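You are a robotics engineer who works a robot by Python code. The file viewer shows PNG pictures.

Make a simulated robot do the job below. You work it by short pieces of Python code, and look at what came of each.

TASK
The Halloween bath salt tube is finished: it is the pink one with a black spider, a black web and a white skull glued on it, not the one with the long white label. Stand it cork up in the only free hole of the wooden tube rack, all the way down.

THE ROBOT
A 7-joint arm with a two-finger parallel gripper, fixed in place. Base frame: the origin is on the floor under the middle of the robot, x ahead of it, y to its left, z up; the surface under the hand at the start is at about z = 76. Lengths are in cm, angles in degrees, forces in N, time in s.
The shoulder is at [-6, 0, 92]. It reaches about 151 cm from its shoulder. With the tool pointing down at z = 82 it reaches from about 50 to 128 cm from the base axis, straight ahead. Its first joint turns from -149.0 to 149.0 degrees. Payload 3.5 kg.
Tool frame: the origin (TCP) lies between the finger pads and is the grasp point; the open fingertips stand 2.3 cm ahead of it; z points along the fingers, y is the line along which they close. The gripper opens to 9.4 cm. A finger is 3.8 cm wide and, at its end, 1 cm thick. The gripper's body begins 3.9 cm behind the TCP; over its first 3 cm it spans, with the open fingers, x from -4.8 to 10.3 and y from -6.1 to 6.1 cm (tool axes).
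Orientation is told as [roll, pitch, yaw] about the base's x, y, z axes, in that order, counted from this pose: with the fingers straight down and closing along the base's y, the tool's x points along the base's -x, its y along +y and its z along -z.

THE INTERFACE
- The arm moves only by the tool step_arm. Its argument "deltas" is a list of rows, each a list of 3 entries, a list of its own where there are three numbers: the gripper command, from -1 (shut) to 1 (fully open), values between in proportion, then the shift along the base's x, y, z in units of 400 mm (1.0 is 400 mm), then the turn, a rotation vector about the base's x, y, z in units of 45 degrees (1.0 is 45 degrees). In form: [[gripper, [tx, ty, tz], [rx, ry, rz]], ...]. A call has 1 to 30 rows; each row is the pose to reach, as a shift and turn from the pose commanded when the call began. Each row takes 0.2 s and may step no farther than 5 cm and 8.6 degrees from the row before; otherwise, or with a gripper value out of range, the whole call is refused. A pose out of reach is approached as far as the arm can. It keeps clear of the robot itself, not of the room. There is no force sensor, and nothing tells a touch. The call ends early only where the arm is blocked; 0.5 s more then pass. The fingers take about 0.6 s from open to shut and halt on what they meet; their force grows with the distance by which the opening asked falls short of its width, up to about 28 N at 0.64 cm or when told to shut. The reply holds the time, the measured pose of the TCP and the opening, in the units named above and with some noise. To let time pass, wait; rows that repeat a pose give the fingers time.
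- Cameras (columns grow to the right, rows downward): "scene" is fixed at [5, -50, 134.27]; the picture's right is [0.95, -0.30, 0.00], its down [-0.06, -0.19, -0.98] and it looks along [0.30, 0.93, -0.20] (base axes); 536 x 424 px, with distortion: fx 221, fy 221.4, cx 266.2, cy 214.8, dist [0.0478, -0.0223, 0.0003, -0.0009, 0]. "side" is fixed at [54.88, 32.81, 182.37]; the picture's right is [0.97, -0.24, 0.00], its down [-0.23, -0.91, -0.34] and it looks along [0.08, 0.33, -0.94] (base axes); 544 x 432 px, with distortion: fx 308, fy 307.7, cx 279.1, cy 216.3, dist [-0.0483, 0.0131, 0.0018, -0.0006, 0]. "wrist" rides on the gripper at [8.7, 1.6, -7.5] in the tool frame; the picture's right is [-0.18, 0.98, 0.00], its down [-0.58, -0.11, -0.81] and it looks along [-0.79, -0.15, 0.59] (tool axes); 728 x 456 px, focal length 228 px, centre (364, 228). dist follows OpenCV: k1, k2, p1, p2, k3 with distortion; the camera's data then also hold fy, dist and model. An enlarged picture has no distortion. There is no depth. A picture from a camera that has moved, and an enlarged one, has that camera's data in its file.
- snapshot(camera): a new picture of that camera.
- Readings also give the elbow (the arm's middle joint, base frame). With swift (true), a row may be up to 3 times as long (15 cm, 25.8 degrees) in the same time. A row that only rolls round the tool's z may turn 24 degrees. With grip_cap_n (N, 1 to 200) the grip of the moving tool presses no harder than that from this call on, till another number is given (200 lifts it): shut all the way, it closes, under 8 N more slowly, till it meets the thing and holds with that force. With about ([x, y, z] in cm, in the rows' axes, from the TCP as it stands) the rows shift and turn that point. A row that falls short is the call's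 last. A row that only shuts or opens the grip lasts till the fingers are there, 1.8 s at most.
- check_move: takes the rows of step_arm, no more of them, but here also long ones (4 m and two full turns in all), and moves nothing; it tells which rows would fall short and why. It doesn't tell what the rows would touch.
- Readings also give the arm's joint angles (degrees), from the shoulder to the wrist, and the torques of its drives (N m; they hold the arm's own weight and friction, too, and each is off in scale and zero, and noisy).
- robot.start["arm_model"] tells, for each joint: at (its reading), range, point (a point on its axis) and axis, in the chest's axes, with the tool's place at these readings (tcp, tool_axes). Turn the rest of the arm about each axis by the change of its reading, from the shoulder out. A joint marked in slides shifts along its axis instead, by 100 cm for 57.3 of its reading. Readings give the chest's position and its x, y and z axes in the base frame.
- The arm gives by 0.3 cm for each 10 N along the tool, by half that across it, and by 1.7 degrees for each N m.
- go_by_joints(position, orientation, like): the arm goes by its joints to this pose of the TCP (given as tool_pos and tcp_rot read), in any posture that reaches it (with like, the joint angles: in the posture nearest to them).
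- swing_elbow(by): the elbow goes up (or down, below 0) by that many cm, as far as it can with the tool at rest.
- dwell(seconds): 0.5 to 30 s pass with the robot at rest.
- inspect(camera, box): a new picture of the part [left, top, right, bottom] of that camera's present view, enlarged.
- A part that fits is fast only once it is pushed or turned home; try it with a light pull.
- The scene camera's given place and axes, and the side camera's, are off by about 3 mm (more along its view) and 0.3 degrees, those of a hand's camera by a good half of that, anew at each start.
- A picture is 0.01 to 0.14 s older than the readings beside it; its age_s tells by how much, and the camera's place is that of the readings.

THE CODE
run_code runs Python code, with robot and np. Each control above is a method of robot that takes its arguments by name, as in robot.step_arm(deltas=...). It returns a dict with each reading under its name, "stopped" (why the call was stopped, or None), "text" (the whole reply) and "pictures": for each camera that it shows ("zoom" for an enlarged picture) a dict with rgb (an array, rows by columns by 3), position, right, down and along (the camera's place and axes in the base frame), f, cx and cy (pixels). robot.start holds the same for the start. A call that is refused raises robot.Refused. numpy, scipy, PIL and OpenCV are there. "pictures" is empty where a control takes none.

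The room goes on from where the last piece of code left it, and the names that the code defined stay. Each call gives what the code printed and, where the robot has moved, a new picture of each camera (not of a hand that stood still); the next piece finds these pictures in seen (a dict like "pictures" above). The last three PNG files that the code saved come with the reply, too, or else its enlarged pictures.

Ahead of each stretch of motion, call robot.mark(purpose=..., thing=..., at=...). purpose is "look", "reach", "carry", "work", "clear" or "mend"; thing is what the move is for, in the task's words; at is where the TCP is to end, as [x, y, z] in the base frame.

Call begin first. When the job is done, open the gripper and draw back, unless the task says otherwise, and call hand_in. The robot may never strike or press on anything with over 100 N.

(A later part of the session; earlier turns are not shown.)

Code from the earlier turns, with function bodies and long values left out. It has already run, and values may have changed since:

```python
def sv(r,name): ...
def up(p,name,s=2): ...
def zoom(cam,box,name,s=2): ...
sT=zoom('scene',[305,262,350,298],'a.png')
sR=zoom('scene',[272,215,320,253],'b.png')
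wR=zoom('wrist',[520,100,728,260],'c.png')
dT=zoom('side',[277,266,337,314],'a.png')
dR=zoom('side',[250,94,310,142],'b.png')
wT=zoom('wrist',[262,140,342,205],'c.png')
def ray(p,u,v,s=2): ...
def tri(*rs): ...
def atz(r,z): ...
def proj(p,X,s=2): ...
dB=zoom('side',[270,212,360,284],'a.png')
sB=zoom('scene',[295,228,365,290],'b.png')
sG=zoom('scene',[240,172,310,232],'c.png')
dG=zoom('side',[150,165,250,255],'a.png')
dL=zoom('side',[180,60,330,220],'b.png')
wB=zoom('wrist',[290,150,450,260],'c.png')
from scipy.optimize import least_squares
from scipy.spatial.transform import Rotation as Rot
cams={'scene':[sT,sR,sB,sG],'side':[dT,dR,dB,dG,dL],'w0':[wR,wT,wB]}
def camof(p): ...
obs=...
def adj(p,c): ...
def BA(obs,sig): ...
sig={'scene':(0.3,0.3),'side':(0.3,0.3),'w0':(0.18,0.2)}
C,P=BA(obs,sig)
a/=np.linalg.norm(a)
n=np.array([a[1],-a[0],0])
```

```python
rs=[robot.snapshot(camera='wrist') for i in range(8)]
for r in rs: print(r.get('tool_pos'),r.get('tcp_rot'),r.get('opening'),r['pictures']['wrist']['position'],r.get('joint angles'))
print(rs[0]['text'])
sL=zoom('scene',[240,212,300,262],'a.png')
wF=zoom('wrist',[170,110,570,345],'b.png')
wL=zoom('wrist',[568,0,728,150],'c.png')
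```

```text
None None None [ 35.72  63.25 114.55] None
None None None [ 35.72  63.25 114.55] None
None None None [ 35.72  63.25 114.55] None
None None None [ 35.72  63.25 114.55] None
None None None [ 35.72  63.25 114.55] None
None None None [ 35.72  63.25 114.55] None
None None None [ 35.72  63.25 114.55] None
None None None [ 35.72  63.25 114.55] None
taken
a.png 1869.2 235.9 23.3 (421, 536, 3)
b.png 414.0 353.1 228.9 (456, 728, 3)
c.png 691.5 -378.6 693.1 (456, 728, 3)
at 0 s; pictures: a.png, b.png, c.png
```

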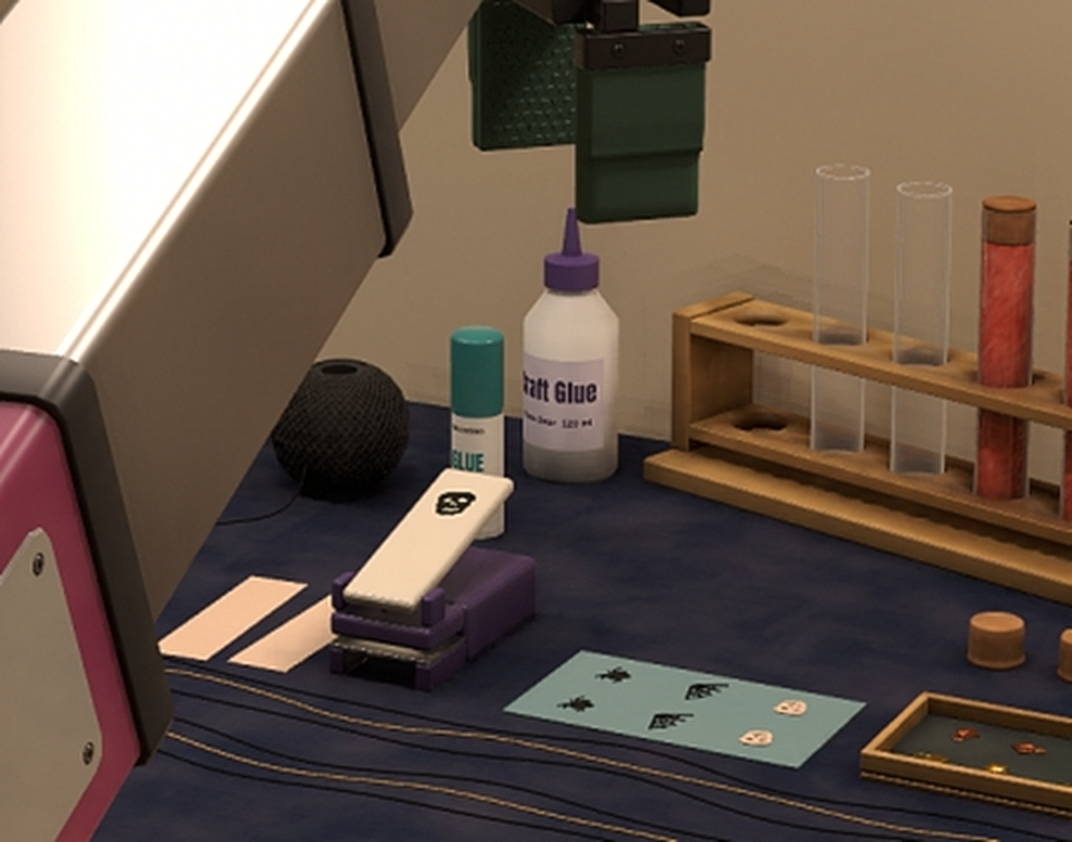

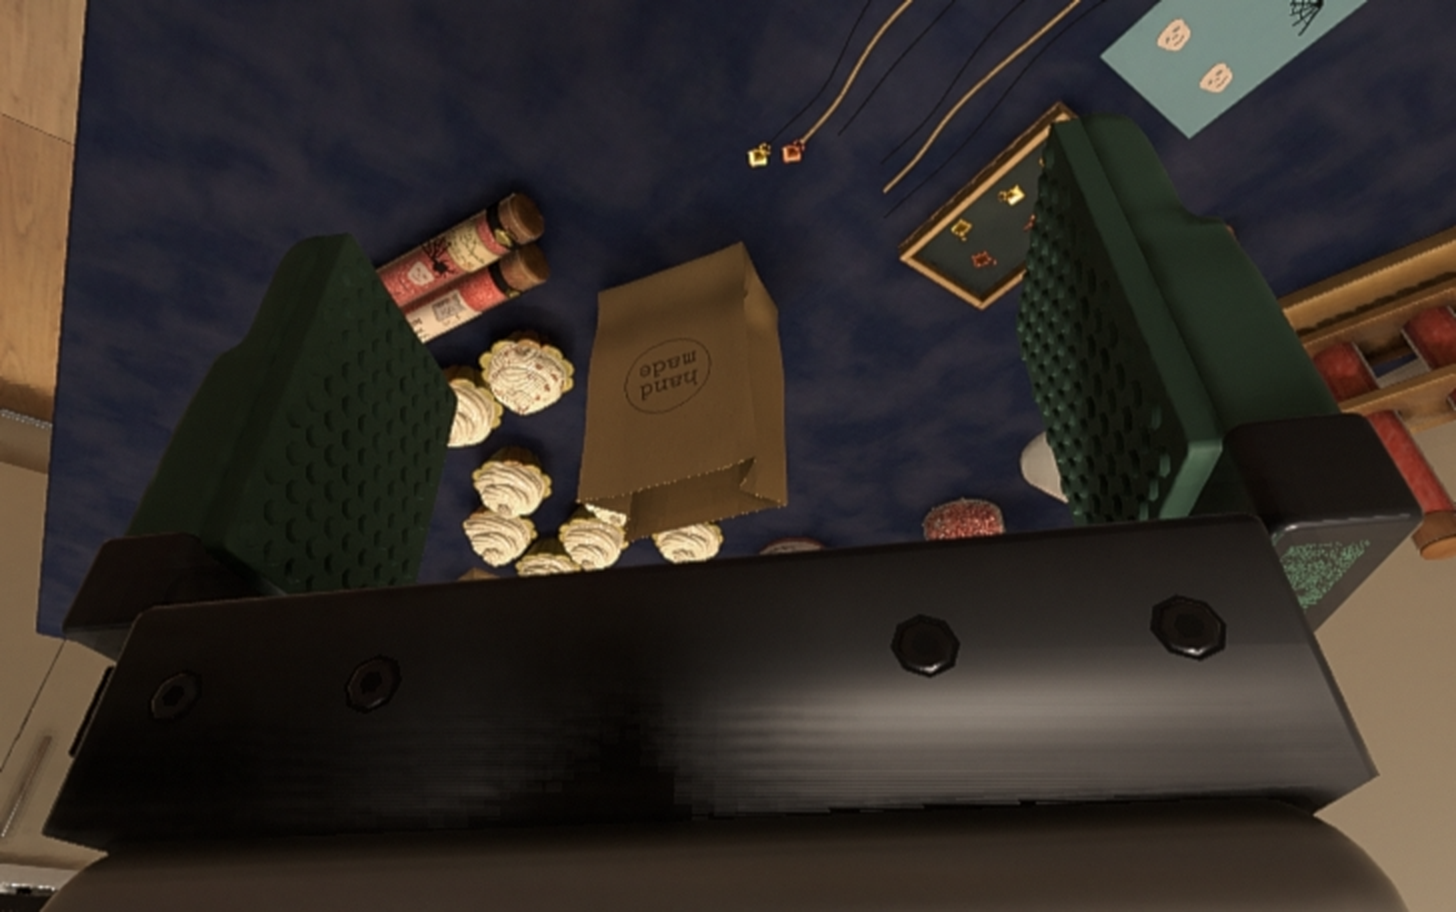

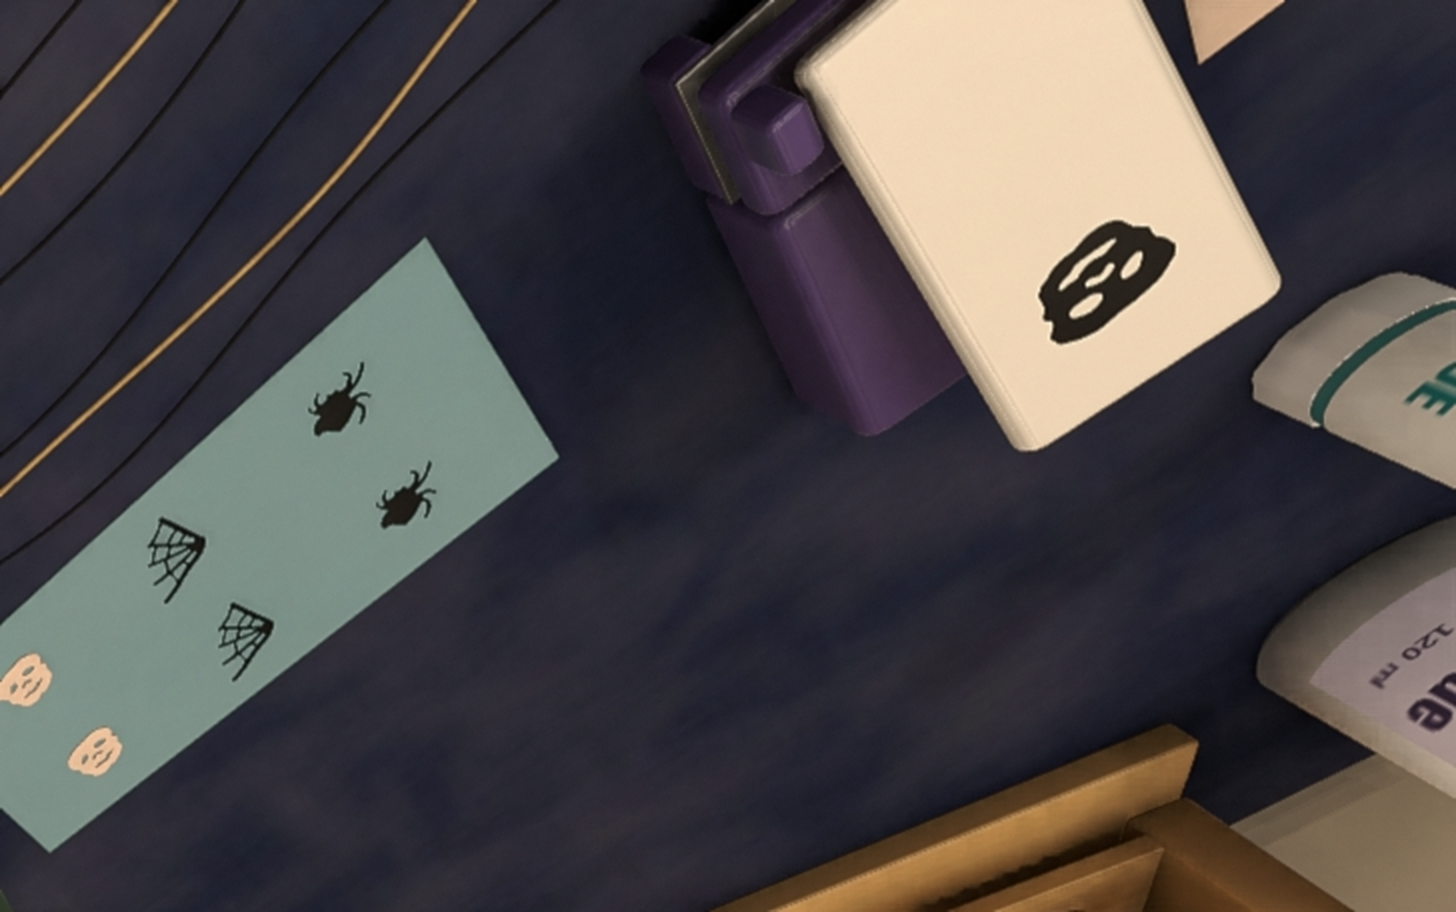

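```python
cams['scene'].append(sL); cams['w0']+= [wF,wL]
obs.update({
'card1':[(sL,504,711),(dL,425,674),(wL,427,237)],
'card2':[(sL,582,650),(dL,481,595),(wL,559,458)],
'card3':[(sL,866,704),(dL,634,678),(wL,50,852)],
'card4':[(sL,797,768),(dL,580,760),(wF,1101,56)],
'gluetip':[(sL,572,209),(dL,500,195)],
'stick':[(sL,477,333),(dL,428,330)],
'punch':[(sL,513,481),(dL,437,498),(wL,1030,449)],
})
C,P=BA(obs,sig)
def Rtool(psi,phi):
    # camera-under: tool x points away from azimuth psi at phi=0, and down at phi=90
    return Rot.from_euler('z',psi,degrees=True).as_matrix()@Rot.from_euler('y',-phi,degrees=True).as_matrix()@np.diag([-1.,1,-1])
def Rread(e): return Rot.from_euler('xyz',e,degrees=True).as_matrix()@np.diag([-1.,1,-1])
p0=np.array(robot.start['tool_pos']);R0=Rread(robot.start['tcp_rot'])
w=robot.start['pictures']['wrist']
print('cam in tool',R0.T@(w['position']-p0),R0.T@w['right'],R0.T@w['down'],R0.T@w['along'])
for nm,X in {'+y tip near':[1.9,4.7,2.3],'+y tip far':[-1.9,4.7,2.3],'-y tip near':[1.9,-4.7,2.3],'-y tip far':[-1.9,-4.7,2.3],'-y outer near':[1.9,-5.7,2.3],'-y outer far':[-1.9,-5.7,2.3]}.items():
    Xw=p0+R0@np.array(X); print(nm,proj(wF,Xw),proj(adj(sG,C['scene']),Xw),proj(adj(dG,C['side']),Xw))
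for psi in (35,40,45):
    f=np.array([np.cos(np.radians(psi)),np.sin(np.radians(psi)),0]); l=np.array([-f[1],f[0],0])
    print(psi,{k:(round(-(P[k]-P['hole'])@f,1),round((P[k]-P['hole'])@l,1),round(P[k][2],1)) for k in('gluetip','stick','punch','e1','e2')})
```

```text
scene [-0.    0.12 -0.11 -0.15  0.29 -0.16]
side [-0.02 -0.2   0.17  0.01  0.09  0.01]
w0 [ 0.01  0.02 -0.02 -0.07 -0.08  0.14]
hole [ 71.09 111.6   84.21] [0.3  0.4  0.34] [[-0.0, 1.0], [0.0, 0.0], [1.0, 1.0]]
holelow [ 70.99 111.48  79.04] [0.3  0.41 0.36] [[-1.0, 2.0], [0.0, 0.0], [1.0, 2.0]]
e1 [ 73.45 107.56  92.33] [0.29 0.36 0.3 ] [[0.0, 0.0], [-0.0, -0.0], [-0.0, 0.0]]
e2 [ 75.72 103.33  92.31] [0.28 0.34 0.3 ] [[-0.0, 0.0], [0.0, 0.0], [-0.0, 0.0]]
c3 [78.01 99.14 92.46] [0.28 0.33 0.3 ] [[-1.0, 1.0], [0.0, 0.0], [0.0, 1.0]]
c4 [80.26 94.88 92.48] [0.28 0.31 0.29] [[-0.0, 0.0], [0.0, 0.0], [1.0, 0.0]]
rc [ 67.35 113.73  84.38] [0.29 0.41 0.34] [[2.0, -1.0], [0.0, 0.0], [0.0, -1.0]]
rb [ 65.54 112.69  77.44] [0.3  0.41 0.37] [[1.0, -1.0], [-0.0, -1.0], [-1.0, -2.0]]
rbb [ 65.52 112.75  76.47] [0.3  0.42 0.37] [[0.0, -1.0], [-2.0, -2.0], [-2.0, -1.0]]
skull [63.97 41.5  78.38] [0.22 0.22 0.24] [[-1.0, -0.0], [1.0, 0.0], [-0.0, -0.0]]
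spider [63.55 42.94 78.56] [0.22 0.22 0.24] [[1.0, -1.0], [0.0, -1.0], [-0.0, -1.0]]
stud [62.08 47.28 78.82] [0.22 0.22 0.24] [[-1.0, 0.0], [1.0, -0.0], [-0.0, 0.0]]
corkend [61.82 48.57 77.47] [0.23 0.22 0.26] [[-1.0, 2.0], [1.0, 1.0]]
corkend2 [64.99 47.77 77.51] [0.23 0.23 0.26] [[-1.0, 2.0], [1.0, 1.0]]
bs [66.67 35.4  77.26] [0.23 0.23 0.25] [[1.0, -0.0], [-1.0, -0.0]]
bs2 [69.89 34.7  77.23] [0.24 0.23 0.25] [[0.0, -0.0], [-0.0, -0.0]]
bagA [69.27 50.22 75.99] [0.24 0.24 0.28] [[-3.0, 1.0], [1.0, 0.0], [-0.0, 1.0]]
bagB [66.87 59.56 76.09] [0.24 0.24 0.28] [[-1.0, 1.0], [0.0, -0.0], [-0.0, 0.0]]
bagAt [69.77 50.21 91.08] [0.22 0.22 0.24] [[1.0, 1.0], [-1.0, 0.0], [1.0, 1.0]]
bagBt [67.54 59.71 91.12] [0.22 0.22 0.24] [[-1.0, -1.0], [1.0, 0.0], [-0.0, -1.0]]
bagCt [72.03 60.76 91.06] [0.23 0.23 0.24] [[-0.0, -1.0], [0.0, -1.0], [-1.0, -1.0]]
bagDt [74.37 51.42 90.96] [0.23 0.22 0.24] [[1.0, 1.0], [-0.0, -1.0], [-1.0, 0.0]]
cord1 [64.77 67.68 76.23] [0.24 0.24 0.29] [[-0.0, -0.0], [1.0, -0.0], [-0.0, -0.0]]
cord2 [66.55 67.66 76.22] [0.25 0.24 0.29] [[1.0, 0.0], [-0.0, -1.0], [-1.0, -0.0]]
tray [68.76 68.43 76.34] [0.25 0.25 0.29] [[0.0, -1.0], [1.0, -1.0], [-1.0, -1.0]]
cup [72.72 44.59 81.87] [0.23 0.23 0.26] [[-1.0, 0.0], [0.0, 0.0]]
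card1 [49.85 87.   76.25] [0.24 0.29 0.33] [[-0.0, -0.0], [0.0, 0.0], [-0.0, 0.0]]
card2 [55.08 92.16 76.4 ] [0.26 0.32 0.35] [[0.0, -1.0], [1.0, -0.0], [-0.0, -1.0]]
card3 [64.25 83.05 76.28] [0.27 0.29 0.32] [[1.0, -1.0], [0.0, 0.0], [-0.0, -1.0]]
card4 [59.   77.81 76.22] [0.26 0.28 0.31] [[1.0, 0.0], [-1.0, 1.0], [1.0, -0.0]]
gluetip [ 62.71 115.49  89.47] [0.32 0.52 0.38] [[-0.0, -0.0], [0.0, 0.0]]
stick [ 55.62 108.4   85.86] [0.3  0.48 0.37] [[0.0, 0.0], [-0.0, -0.0]]
punch [53.52 96.81 82.56] [0.26 0.37 0.35] [[0.0, 1.0], [-0.0, 2.0], [1.0, 0.0]]
cam in tool [ 8.59  1.7  -7.42] [-0.19  0.98 -0.  ] [-0.58 -0.11 -0.81] [-0.79 -0.15  0.59]
+y tip near [1031.51  124.79] [422.64 693.15] [594.72 440.22]
+y tip far [1002.67  332.91] [511.56 686.11] [727.57 409.52]
-y tip near [356.54 236.36] [500.19 747.88] [651.51 753.7 ]
-y tip far [465.7  402.83] [594.99 739.79] [789.28 720.62]
-y outer near [293.83 246.73] [509.13 754.19] [657.81 788.49]
-y outer far [414.37 409.51] [604.6  745.97] [796.13 755.14]
35 {'gluetip': (np.float64(4.6), np.float64(8.0), np.float64(89.5)), 'stick': (np.float64(14.5), np.float64(6.3), np.float64(85.9)), 'punch': (np.float64(22.9), np.float64(-2.0), np.float64(82.6)), 'e1': (np.float64(0.4), np.float64(-4.7), np.float64(92.3)), 'e2': (np.float64(1.0), np.float64(-9.4), np.float64(92.3))}
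40 {'gluetip': (np.float64(3.9), np.float64(8.4), np.float64(89.5)), 'stick': (np.float64(13.9), np.float64(7.5), np.float64(85.9)), 'punch': (np.float64(23.0), np.float64(-0.0), np.float64(82.6)), 'e1': (np.float64(0.8), np.float64(-4.6), np.float64(92.3)), 'e2': (np.float64(1.8), np.float64(-9.3), np.float64(92.3))}
45 {'gluetip': (np.float64(3.2), np.float64(8.7), np.float64(89.5)), 'stick': (np.float64(13.2), np.float64(8.7), np.float64(85.9)), 'punch': (np.float64(22.9), np.float64(2.0), np.float64(82.6)), 'e1': (np.float64(1.2), np.float64(-4.5), np.float64(92.3)), 'e2': (np.float64(2.6), np.float64(-9.1), np.float64(92.3))}
at 0 s; pictures: none, as the robot has not moved
```

```python
cmd={'p':np.array([44.40,61.57,107.2]),'R':Rtool(0,0),'g':1.0}
def gcmd(w): return float(np.clip(2*w/9.4-1,-1,1))
def rows_of(poses,base=None):
    b=base or cmd; rows=[]; pp,RR=b['p'],b['R']; mx=[0,0]
    for g,p,R in poses:
        rv=Rot.from_matrix(R@b['R'].T).as_rotvec(degrees=True)
        mx=[max(mx[0],np.linalg.norm(p-pp)),max(mx[1],np.degrees(Rot.from_matrix(R@RR.T).magnitude()))]; pp,RR=p,R
        rows.append([float(g),[float(v) for v in (p-b['p'])/40],[float(v) for v in rv/45]])
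    print('rows',len(rows),'max step',np.round(mx,2))
    return rows
log=[]
def go(poses,**kw):
    r=robot.step_arm(deltas=rows_of(poses),**kw)
    g,p,R=poses[-1]; cmd.update(p=np.array(p),R=R,g=g); log.append((dict(cmd),r))
    print(r['text']); print('cmd',cmd['p'],'FK',FK(r)[0]); return r
am=robot.start['arm_model']
def FK(r):
    q=np.array(r['joint angles'])-np.array(am['at']); T=np.eye(4)
    for i in range(7):
        ax=np.array(am['axis'][i],float); ax/=np.linalg.norm(ax); pt=np.array(am['point'][i]); M=np.eye(4)
        if am['slides'][i]: M[:3,3]=ax*q[i]*100/57.3
        else:
            Rm=Rot.from_rotvec(ax*np.radians(q[i])).as_matrix(); M[:3,:3]=Rm; M[:3,3]=pt-Rm@pt
        T=T@M
    A=np.array(r['chest axes']).T
    return np.array(r['chest position'])+A@(T[:3,:3]@np.array(am['tcp'])+T[:3,3]), A@T[:3,:3]@np.array(am['tool_axes']).T
def ease(t,k=0.25):
    t=float(np.clip(t,0,1)); v=1/(1-k)
    if t<k: return v*t*t/(2*k)
    if t>1-k: return 1-v*(1-t)**2/(2*k)
    return v*(t-k/2)
def bez(pts,s):
    pts=[np.array(p,float) for p in pts]
    while len(pts)>1: pts=[(1-s)*u+s*v for u,v in zip(pts,pts[1:])]
    return pts[0]
psi0=110.2
G=P['corkend']+a*0.3; pre=np.array([G[0],G[1],83.0])
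N=21; reach=[]
for i in range(1,N+1):
    t=i/N; s=ease(t,0.3)
    reach.append((1+(gcmd(4.2)-1)*ease(t/0.8),bez([cmd['p'],[G[0]-3,G[1]+0.5,97],pre],s),Rtool(psi0*ease(i/18,0.2),0)))
for g,p,R in reach: print(round(g,2),p,round(np.degrees(np.arctan2(R[1,1],R[0,1]))-90,1))
print(robot.check_move(deltas=rows_of(reach))['text'])
# whole plan check
H=P['hole']
plan=[reach[9],reach[-1],(-1,np.array([G[0],G[1],78.7]),Rtool(psi0,0)),(-1,np.array([60,52,92]),Rtool(100,25)),(-1,np.array([58,70,101]),Rtool(75,60)),(-1,np.array([60,95,103]),Rtool(48,85)),(-1,np.array([70.2,110.8,102]),Rtool(40,90)),(-1,np.array([70.2,110.8,92.5]),Rtool(40,90))]
print(robot.check_move(deltas=rows_of(plan))['text'])
```

```text
0.99 [ 44.55  61.44 107.09] 1.1
0.96 [ 45.01  61.05 106.76] 4.3
0.91 [ 45.76  60.41 106.2 ] 9.6
0.83 [ 46.79  59.55 105.41] 16.8
0.75 [ 48.06  58.48 104.38] 24.5
0.66 [ 49.54  57.26 103.09] 32.1
0.57 [ 51.12  55.97 101.6 ] 39.8
0.48 [ 52.62  54.78 100.06] 47.4
0.39 [54.01 53.7  98.48] 55.1
0.31 [55.29 52.72 96.87] 62.8
0.22 [56.47 51.86 95.22] 70.4
0.13 [57.54 51.1  93.54] 78.1
0.04 [58.51 50.45 91.82] 85.7
-0.02 [59.37 49.91 90.07] -266.6
-0.07 [60.13 49.48 88.3 ] -259.4
-0.1 [60.7  49.2  86.71] -254.1
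-0.11 [61.12 49.02 85.39] -250.9
-0.11 [61.4  48.92 84.35] -249.8
-0.11 [61.59 48.87 83.6 ] -249.8
-0.11 [61.69 48.85 83.15] -249.8
-0.11 [61.72 48.85 83.  ] -249.8
rows 21 max step [2.53 7.65]
every row is in reach
rows 8 max step [25.16 62.75]
every row is in reach
at 0 s; pictures: scene, wrist, side
```

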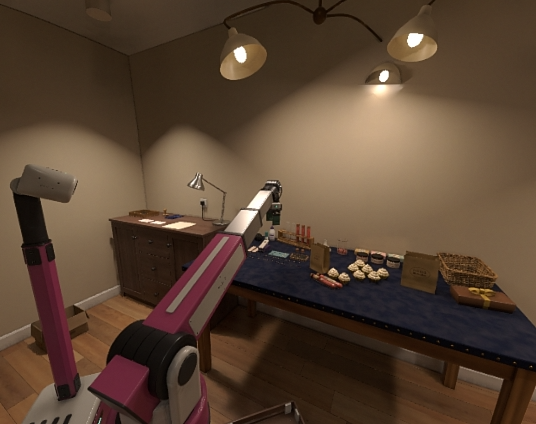

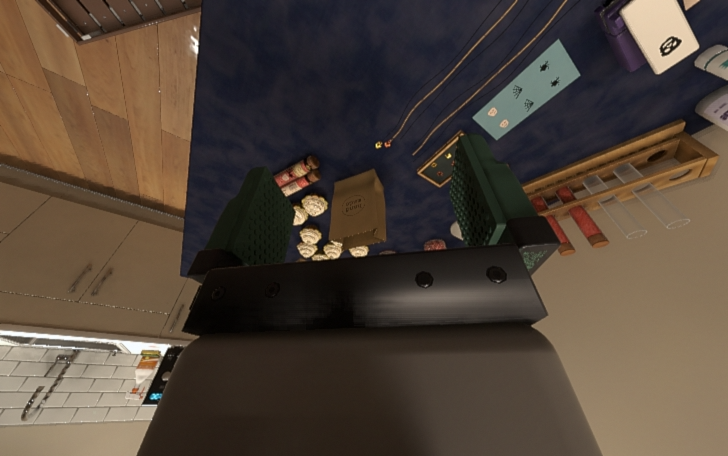

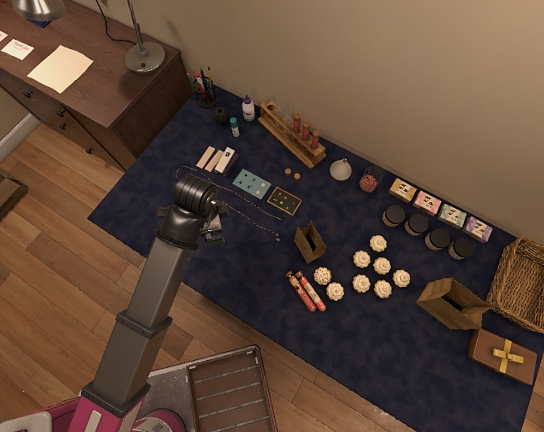

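```python
robot.mark(purpose='reach',thing='Halloween bath salt tube',at=[float(G[0]),float(G[1]),78.7])
r1=go(reach)
w1=zoom('wrist',[230,40,490,260],'a.png')
s1=zoom('scene',[295,240,355,295],'b.png')
d1=zoom('side',[255,245,345,320],'c.png')
```

```text
rows 21 max step [2.53 7.65]
time_s: 5.1
tool_pos: [61.71, 48.8, 82.99]
tcp_rot: [0.2, 0.1, 110.0]
opening: 4.18
joint angles: [-35.7, 95.7, 8.4, 8.7, 0.0, -95.9, -74.3]
joint torques: [0.33, 31.04, 4.42, 2.67, 0.03, -0.1, -0.18]
elbow: [53.49, 42.89, 99.39]
joints allow a turn about the tool's z of: [240.0, -90.0]
chest position: [-5.99, 0.21, 91.9]
chest axes: [[1.0, 0.0, 0.0003], [0.0, 1.0, -0.001], [-0.0003, 0.001, 1.0]]
cmd [61.72 48.85 83.  ] FK [61.75 48.76 83.13]
a.png 471.5 372.3 389.7 (456, 728, 3)
b.png 1705.3 -183.1 -192.6 (421, 536, 3)
c.png 1771.4 150.6 -165.1 (435, 544, 3)
at 5 s; pictures: scene, wrist, side, a.png, b.png, c.png
```

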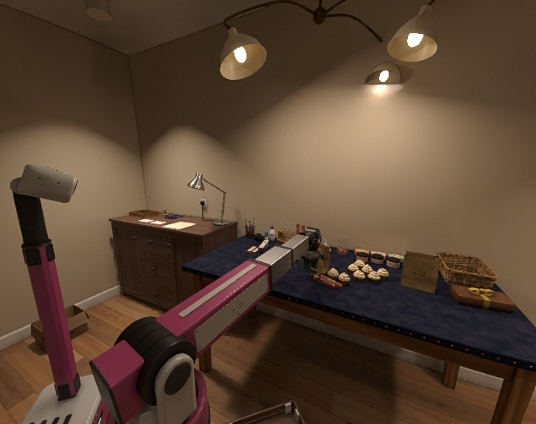

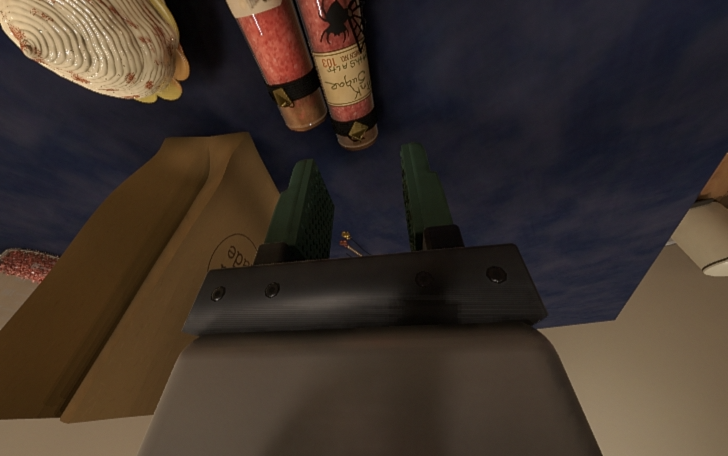

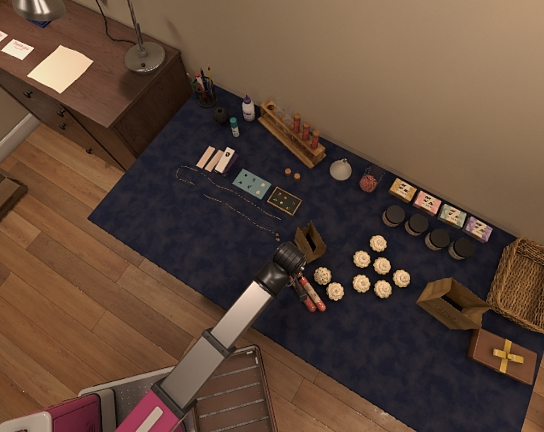

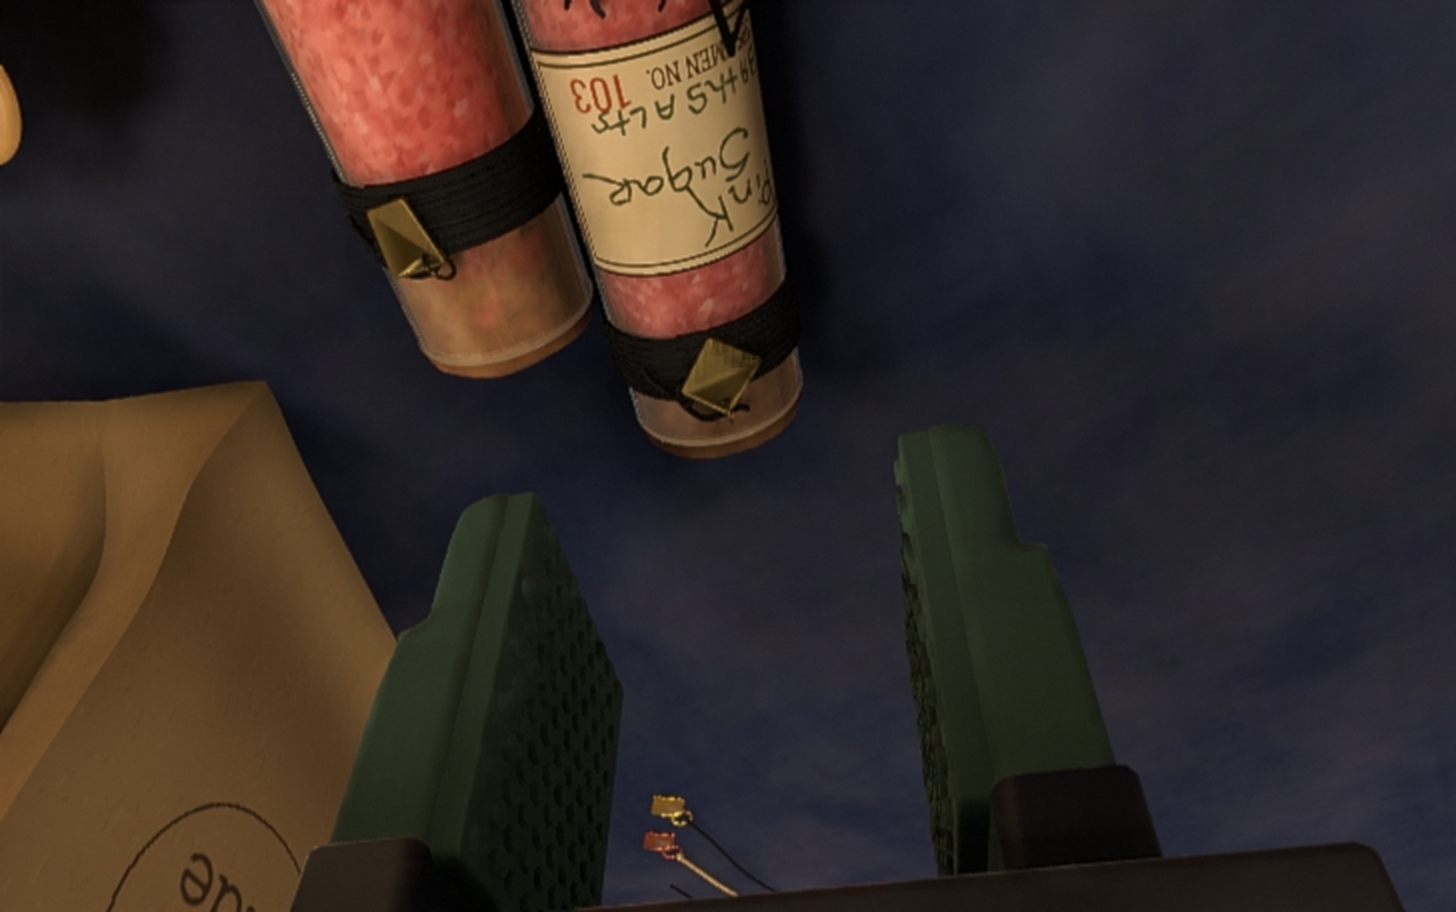

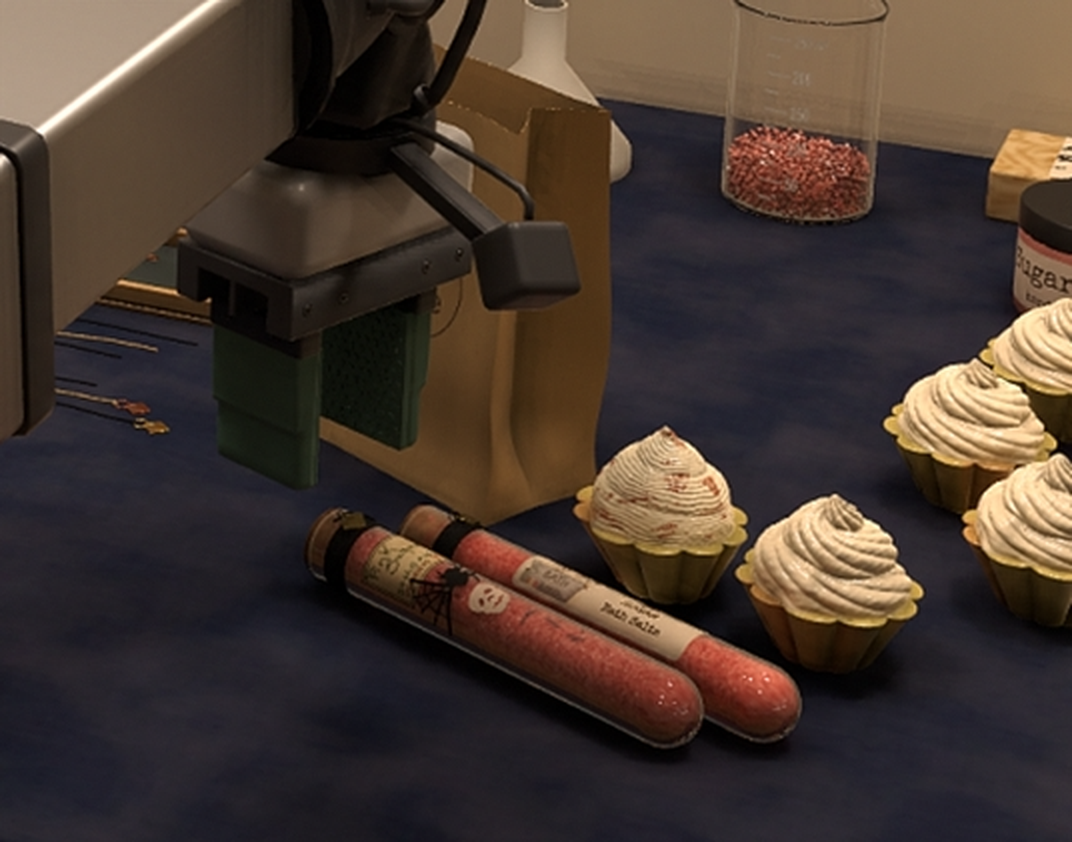

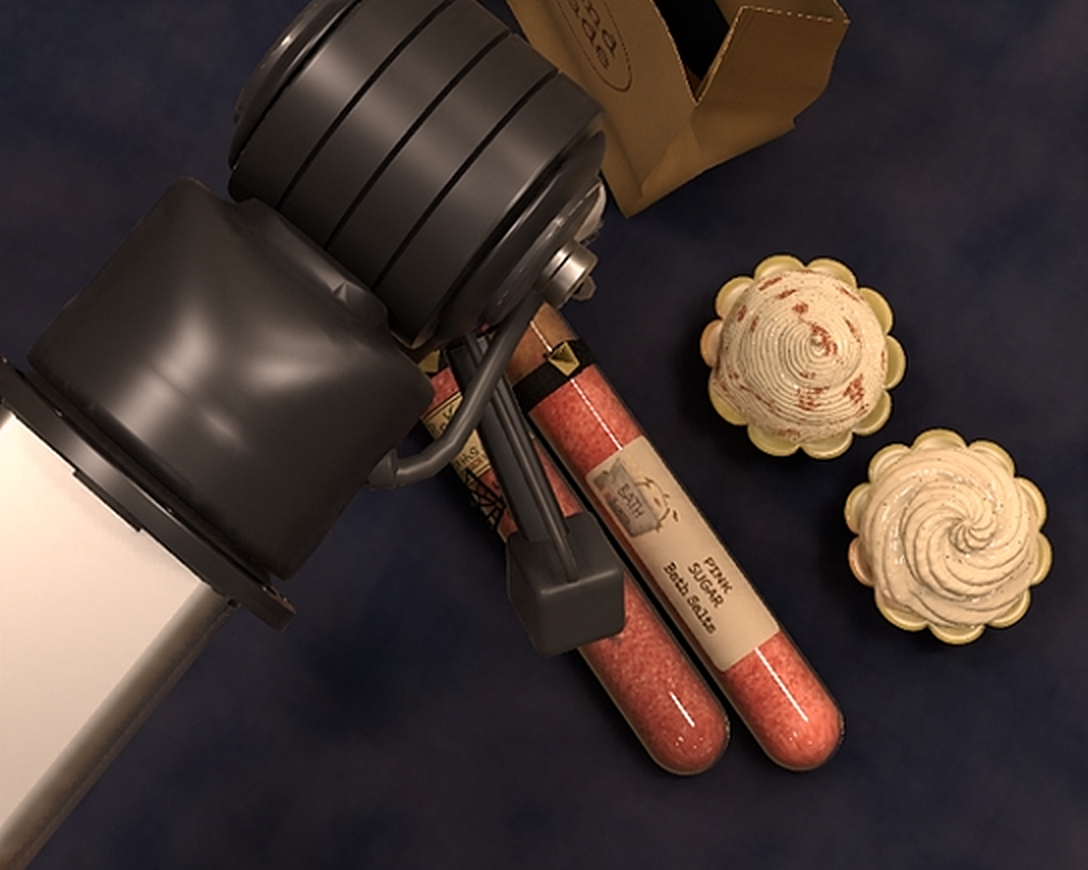

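```python
p1=np.array(r1['tool_pos']);R1=Rread(r1['tcp_rot'])
print('cam in tool',R1.T@(w1['position']-p1),R1.T@w1['right'],R1.T@w1['down'],R1.T@w1['along'])
w1b=zoom('wrist',[0,0,420,263],'a.png')
w1c=zoom('wrist',[255,65,395,160],'b.png')
s1b=zoom('scene',[302,252,332,286],'c.png')
```

```text
cam in tool [ 8.67  1.58 -7.62] [-0.18  0.98  0.  ] [-0.58 -0.11 -0.81] [-0.79 -0.15  0.59]
a.png 394.3 630.9 395.2 (456, 728, 3)
b.png 1091.9 551.2 782.4 (456, 728, 3)
c.png 2757.4 -362.8 -461.0 (421, 536, 3)
at 5 s; pictures: a.png, b.png, c.png
```

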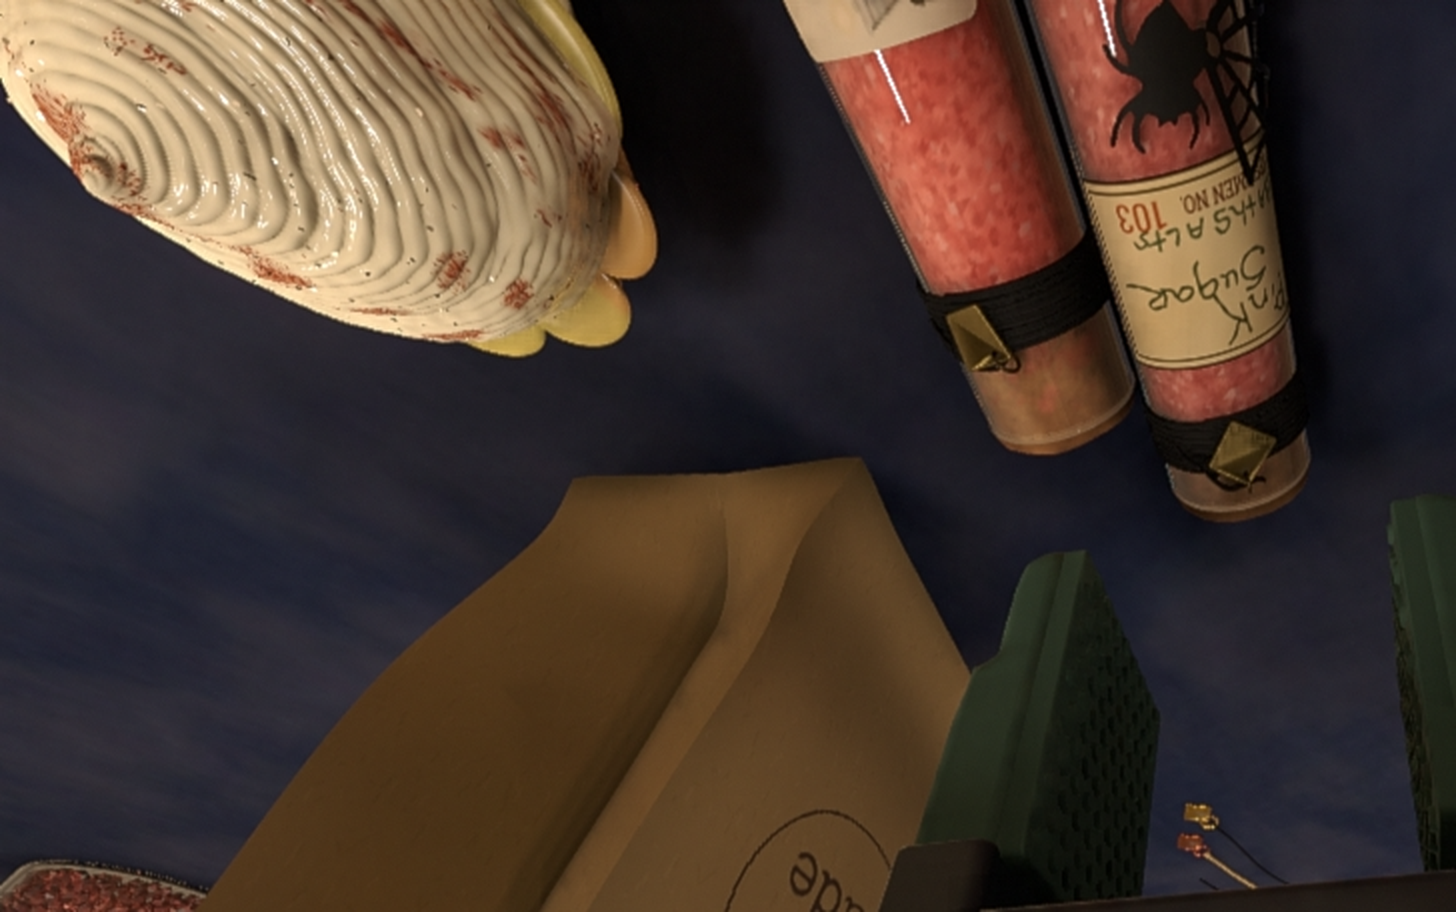

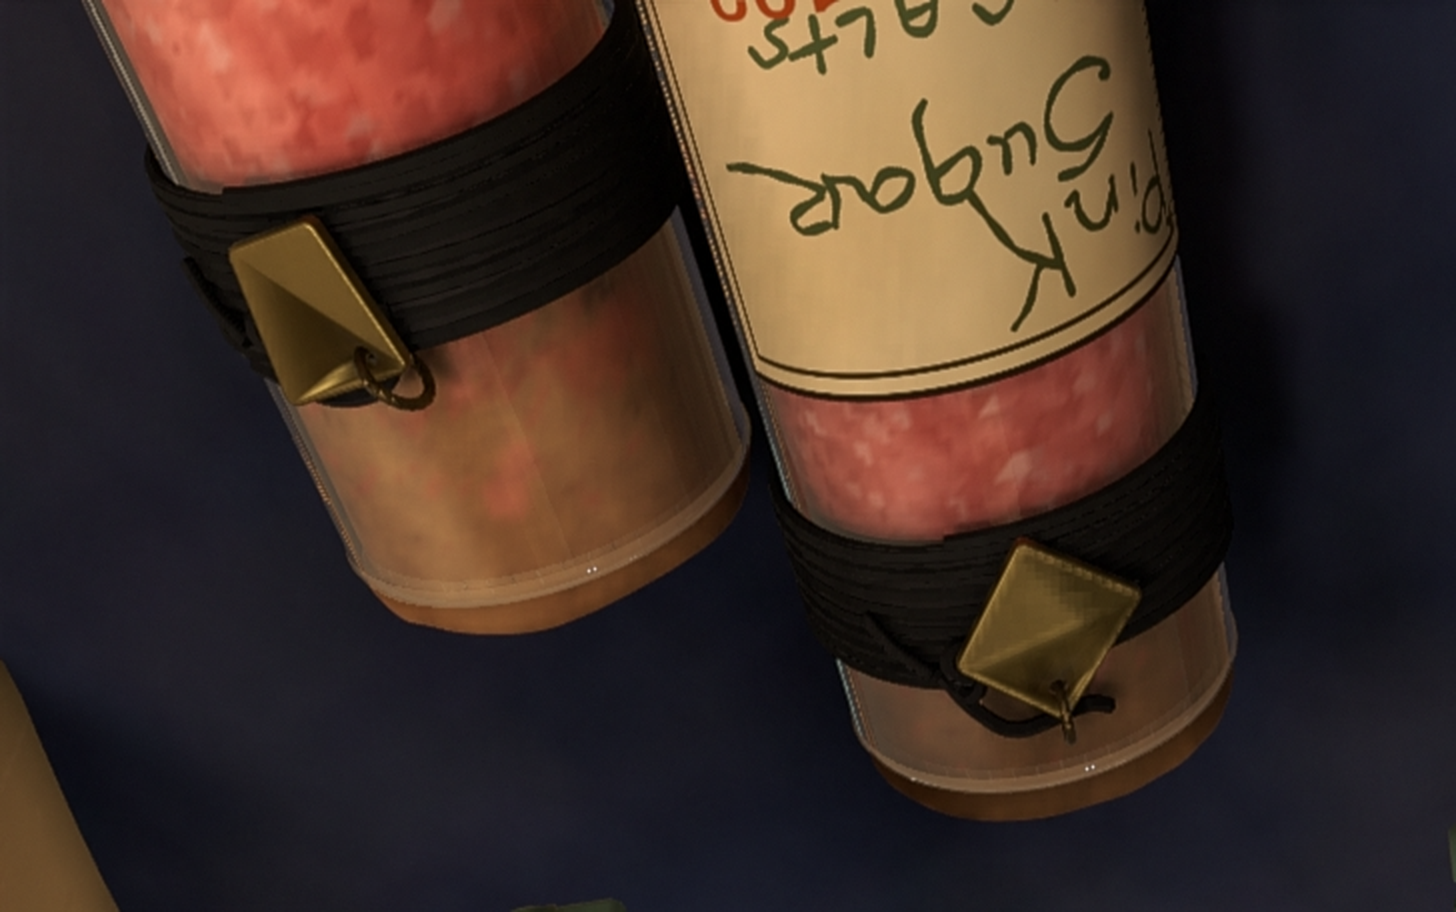

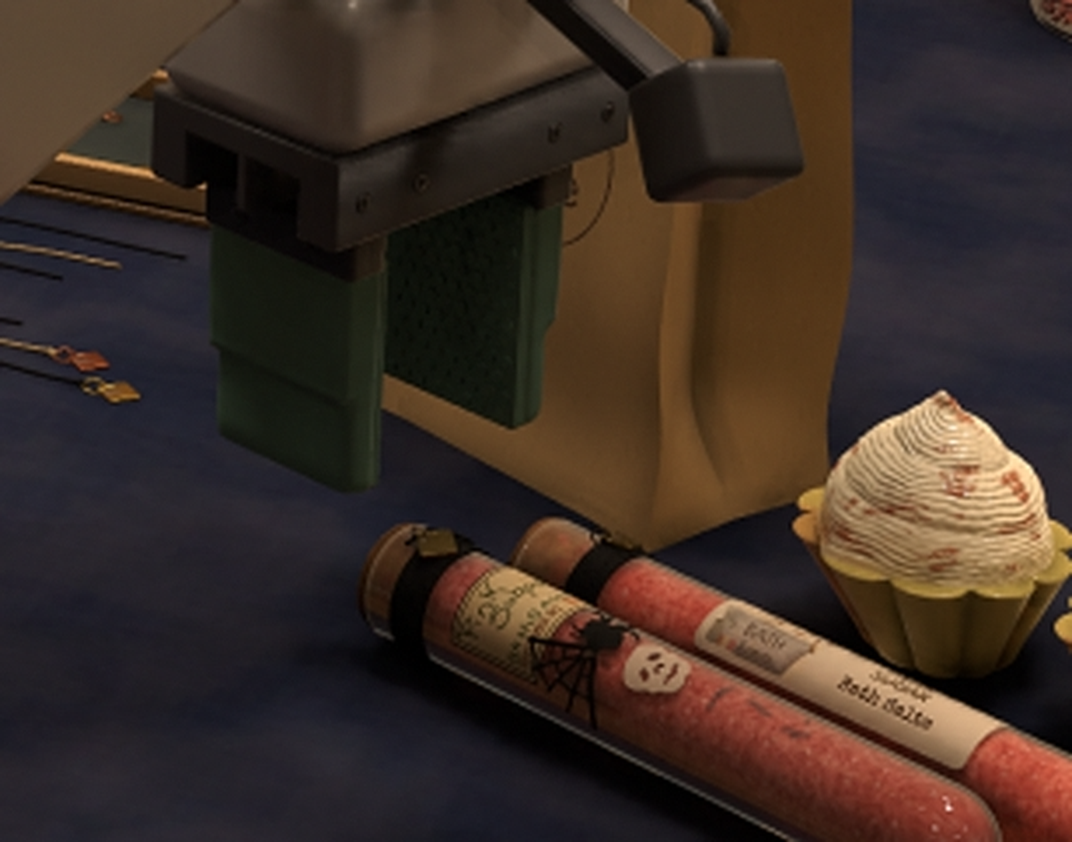

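```python
cams['scene']+= [s1,s1b]; cams['side']+=[d1]; cams['w1']=[w1,w1b,w1c]
obs['stud']+= [(w1c,1043,632)]
obs['spider']+=[(w1b,1166,58)]
obs['bagA']+=[(w1b,863,459)]
obs['cup']+=[(w1b,95,172)]
obs['bagD']=[(w1b,573,478),(dB,624,533)]
obs['gold']=[(w1,667,805),(dB,98,331),(s1b,120,391),(wF,758,157)]
obs['red']=[(w1,660,842),(dB,87,274),(s1b,88,359),(wF,793,153)]
obs['stud2']=[(w1c,288,297),(dT,455,180),(wT,845,606)]
obs['studc']=[(w1c,1022,540),(dT,254,201),(wT,783,356)][:1]+[(dT,213,204),(wT,783,356)]
stops={'w0':(robot.start,w),'w1':(r1,w1)}
def nominal(k):
    r,pic=stops[k]; pr=np.array(r['tool_pos']); Rr=Rread(r['tcp_rot'])
    # tool pose implied by the camera's given place
    Mc=np.array([pic['right'],pic['down'],pic['along']]).T
    Rt=Mc@Mt.T; pt=np.array(pic['position'])-Rt@ct
    return pt,Rt,pr,Rr,FK(r)
ct=np.array([8.7,1.6,-7.5])
Mt=np.mean([FK(r)[1].T@np.array([p['right'],p['down'],p['along']]).T for r,p in stops.values()],0); U,_,V=np.linalg.svd(Mt); Mt=U@V
for k in stops:
    pt,Rt,pr,Rr,(pf,Rf)=nominal(k); print(k,pt,pr,pf,Rot.from_matrix(Rt@Rr.T).as_rotvec(degrees=True),Rot.from_matrix(Rt@Rf.T).as_rotvec(degrees=True))
# tool-frame features: function of shape params, stop, picture, pixel
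def tf(sh):
    xs,zs,y1,y2,xr,zr,yr,xf,zf,dy=sh
    return {'s1':[xs,-y2,zs],'s2':[xs,-y1,zs],'s3':[xs,y1,zs],'s4':[xs,y2,zs],'r+':[xr,yr,zr],'r-':[xr,-yr,zr],
     'o+n':[xf,4.7+dy,zf],'o-n':[xf,-4.7-dy,zf],'o-f':[-xf,-4.7-dy,zf],'h+n':[xf,2.09+dy,zf],'h-n':[xf,-2.09-dy,zf],'h-f':[-xf,-2.09-dy,zf]}
sh0=np.array([2.4,-4.7,2.3,4.0,2.3,-3.9,4.7,1.9,2.3,0.0]); shs=np.array([1,1,1,1,1,0.3,1,0.1,0.07,0.15])
tobs=[('s1','w0',wF,175,695),('s2','w0',wF,372,684),('s3','w0',wF,925,645),('s4','w0',wF,1188,627),
('s1','w1',s1b,608,112),('s2','w1',s1b,555,133),('s3','w1',s1b,420,184),('s4','w1',s1b,362,203),
('r+','w0',wF,1260,517),('r-','w0',wF,140,610),('r+','w1',s1b,337,252),('r-','w1',s1b,628,140),
('o+n','w0',wF,1054,122),('o-n','w0',wF,347,233),('o-f','w0',wF,457,397),
('h+n','w1',w1,896,435),('h-n','w1',w1,535,491),('h-f','w1',w1,624,688),('h-n','w1',s1b,514,430),('h+n','w1',s1b,380,487),
('o-n','w0',sG,497,745),('o+n','w0',sG,417,686)]
def BA2(verbose=True):
    names=list(obs); ks=list(stops); nom={}
    for k in ks:
        pt,Rt,pr,Rr,(pf,Rf)=nominal(k); nom[k]=((pt+pr+pf)/3,Rot.from_matrix([Rt,Rr,Rf]).mean().as_matrix())
    n0=18+6*len(ks); X0=np.concatenate([np.zeros(n0),sh0]+[tri(*[ray(*o) for o in obs[n]])[0] for n in names])
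    def unpack(x):
        T={k:(nom[k][0]+x[18+6*i:21+6*i],Rot.from_rotvec(np.radians(x[21+6*i:24+6*i])).as_matrix()@nom[k][1]) for i,k in enumerate(ks)}
        he=(ct+x[12:15],Rot.from_rotvec(np.radians(x[15:18])).as_matrix()@Mt); cache={}
        def cam(p):
            if id(p) in cache: return cache[id(p)]
            k=camof(p)
            if k=='scene': q=adj(p,x[:6])
            elif k=='side': q=adj(p,x[6:12])
            else:
                q=dict(p); pt,Rt=T[k]; M=Rt@he[1]; q.update(position=pt+Rt@he[0],right=M[:,0],down=M[:,1],along=M[:,2])
            cache[id(p)]=q; return q
        return T,he,cam,x[n0:n0+10],dict(zip(names,x[n0+10:].reshape(-1,3)))
    def res(x):
        T,he,cam,sh,PP=unpack(x)
        r=list(x[:12]/0.3)+list(x[12:18]/0.18)+list(x[18:n0]/np.tile([.06]*3+[.1]*3,len(ks)))+list((sh-sh0)/shs)
        for n in names:
            for p,u,v in obs[n]: r+=list((proj(cam(p),PP[n])-[u,v])/(3.0 if p is not w1c else 7))
        F=tf(sh)
        for n,k,p,u,v in tobs: r+=list((proj(cam(p),T[k][0]+T[k][1]@np.array(F[n]))-[u,v])/(2.0 if n[0]=='s' else 4))
        return np.array(r)
    s=least_squares(res,X0,loss='soft_l1'); T,he,cam,sh,PP=unpack(s.x)
    print('scene',s.x[:6],'side',s.x[6:12],'he',s.x[12:18],'stops',s.x[18:n0]); print('shape',sh)
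    if verbose:
        for n in names: print(n,PP[n],[np.round(proj(cam(p),PP[n])-[u,v]).tolist() for p,u,v in obs[n]])
        F=tf(sh); print([(n,k,np.round(proj(cam(p),T[k][0]+T[k][1]@np.array(F[n]))-[u,v]).tolist()) for n,k,p,u,v in tobs])
    return s.x,T,he,cam,sh,PP
xb,T,he,cam,sh,P=BA2()
pt,Rt=T['w1']; print('tool',pt)
for k in ['corkend','corkend2','bs','bs2','stud','bagA','gold']: print(k,Rt.T@(P[k]-pt))
```

```text
w0 [ 44.42  61.65 107.05] [ 44.31  61.54 107.14] [ 44.54  61.6  107.27] [ 0.19 -0.03 -0.09] [-0.02 -0.03  0.01]
w1 [61.72 48.84 83.11] [61.71 48.8  82.99] [61.75 48.76 83.13] [ 0.03  0.02 -0.  ] [-0.03  0.01 -0.01]
scene [ 0.07  0.29  0.1  -0.35  0.22 -0.22] side [ 0.05 -0.11  0.04 -0.11  0.   -0.02] he [-0.29  0.04  0.25  0.22 -0.13 -0.12] stops [-0.04 -0.01  0.01  0.02  0.   -0.01  0.03  0.   -0.01  0.03 -0.02  0.02]
shape [ 2.61 -4.81  2.16  3.93  2.58 -3.97  4.69  1.85  2.29  0.09]
hole [ 71.36 111.46  83.96] [[-0.0, 1.0], [0.0, 1.0], [1.0, 1.0]]
holelow [ 71.27 111.33  78.79] [[-1.0, 2.0], [0.0, 1.0], [1.0, 2.0]]
e1 [ 73.7  107.43  92.1 ] [[0.0, 0.0], [-0.0, -0.0], [-0.0, 0.0]]
e2 [ 75.96 103.2   92.09] [[-0.0, 0.0], [0.0, 0.0], [0.0, 0.0]]
c3 [78.25 99.01 92.26] [[-0.0, 1.0], [0.0, 0.0], [0.0, 1.0]]
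c4 [80.5  94.74 92.3 ] [[-0.0, 0.0], [0.0, 0.0], [1.0, 1.0]]
rc [ 67.62 113.59  84.12] [[1.0, -1.0], [0.0, 0.0], [0.0, -1.0]]
rb [ 65.82 112.54  77.18] [[1.0, -1.0], [-0.0, -1.0], [-1.0, -1.0]]
rbb [ 65.8  112.6   76.21] [[-0.0, -0.0], [-1.0, -2.0], [-2.0, -0.0]]
skull [64.2  41.37 78.37] [[-0.0, -0.0], [0.0, -1.0], [-0.0, -0.0]]
spider [63.8  42.78 78.52] [[3.0, 0.0], [1.0, 0.0], [-2.0, -1.0], [0.0, 2.0]]
stud [62.32 47.14 78.79] [[0.0, 0.0], [0.0, -1.0], [-0.0, -0.0], [1.0, -0.0]]
corkend [62.07 48.42 77.43] [[-1.0, 2.0], [1.0, 0.0]]
corkend2 [65.23 47.63 77.47] [[-1.0, 1.0], [1.0, 0.0]]
bs [66.89 35.26 77.28] [[2.0, -0.0], [-2.0, -0.0]]
bs2 [70.11 34.56 77.25] [[1.0, -0.0], [-1.0, -0.0]]
bagA [69.43 50.1  76.01] [[-5.0, 0.0], [-2.0, -1.0], [-0.0, 0.0], [-2.0, -1.0]]
bagB [67.11 59.4  76.03] [[-1.0, 1.0], [-0.0, -0.0], [-0.0, 0.0]]
bagAt [69.99 50.1  91.04] [[1.0, 2.0], [-1.0, -0.0], [0.0, 1.0]]
bagBt [67.76 59.6  91.04] [[-1.0, -1.0], [1.0, -0.0], [-1.0, -1.0]]
bagCt [72.25 60.64 90.98] [[0.0, -1.0], [0.0, -2.0], [-1.0, -1.0]]
bagDt [74.59 51.31 90.92] [[1.0, 1.0], [-1.0, -2.0], [-1.0, 0.0]]
cord1 [65.02 67.52 76.14] [[-0.0, -0.0], [0.0, -0.0], [-0.0, -0.0]]
cord2 [66.8  67.5  76.12] [[1.0, 0.0], [-1.0, -1.0], [-1.0, -0.0]]
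tray [69.01 68.27 76.24] [[0.0, -1.0], [0.0, -1.0], [-1.0, -1.0]]
cup [72.93 44.44 81.79] [[0.0, 3.0], [-0.0, 2.0], [-1.0, 1.0]]
card1 [50.11 86.83 76.08] [[-0.0, -0.0], [0.0, 0.0], [-0.0, -0.0]]
card2 [55.34 92.   76.21] [[1.0, -1.0], [1.0, -0.0], [-0.0, -1.0]]
card3 [64.5  82.87 76.13] [[1.0, -1.0], [0.0, 0.0], [0.0, -1.0]]
card4 [59.25 77.64 76.09] [[1.0, -0.0], [-1.0, 1.0], [1.0, -0.0]]
gluetip [ 62.98 115.36  89.2 ] [[-0.0, -0.0], [0.0, 0.0]]
stick [ 55.88 108.26  85.61] [[0.0, 0.0], [-0.0, -0.0]]
punch [53.78 96.66 82.36] [[0.0, 1.0], [-0.0, 2.0], [1.0, 0.0]]
bagD [75.1  51.41 76.12] [[-0.0, -0.0], [-0.0, -0.0]]
gold [61.74 61.04 76.06] [[0.0, 1.0], [1.0, 0.0], [-1.0, 1.0], [0.0, 0.0]]
red [61.79 62.84 76.09] [[-1.0, 0.0], [-1.0, -0.0], [0.0, 0.0], [-1.0, -0.0]]
stud2 [66.3  46.04 78.74] [[1.0, 2.0], [1.0, 3.0], [1.0, -0.0]]
studc [62.04 46.75 78.42] [[82.0, -1.0], [11.0, 0.0], [2.0, 1.0]]
[('s1', 'w0', [-0.0, 2.0]), ('s2', 'w0', [-0.0, -1.0]), ('s3', 'w0', [0.0, -0.0]), ('s4', 'w0', [0.0, -1.0]), ('s1', 'w1', [-0.0, 1.0]), ('s2', 'w1', [-1.0, -1.0]), ('s3', 'w1', [-0.0, -2.0]), ('s4', 'w1', [1.0, 0.0]), ('r+', 'w0', [-1.0, -3.0]), ('r-', 'w0', [-2.0, 2.0]), ('r+', 'w1', [-2.0, -2.0]), ('r-', 'w1', [-1.0, 0.0]), ('o+n', 'w0', [-2.0, -1.0]), ('o-n', 'w0', [2.0, -1.0]), ('o-f', 'w0', [1.0, 1.0]), ('h+n', 'w1', [3.0, -2.0]), ('h-n', 'w1', [1.0, -0.0]), ('h-f', 'w1', [-1.0, 3.0]), ('h-n', 'w1', [-3.0, -1.0]), ('h+n', 'w1', [-3.0, -2.0]), ('o-n', 'w0', [1.0, -0.0]), ('o+n', 'w0', [2.0, 2.0])]
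tool [61.75 48.8  83.07]
corkend [ 0.46 -0.19  5.64]
corkend2 [ 2.29 -2.88  5.59]
bs [14.48 -0.21  5.8 ]
bs2 [16.23 -2.99  5.82]
stud [1.75 0.03 4.27]
bagA [ 1.4  -7.68  7.04]
gold [-11.51  -4.2    6.98]
at 5 s; pictures: none, as the robot has not moved
```

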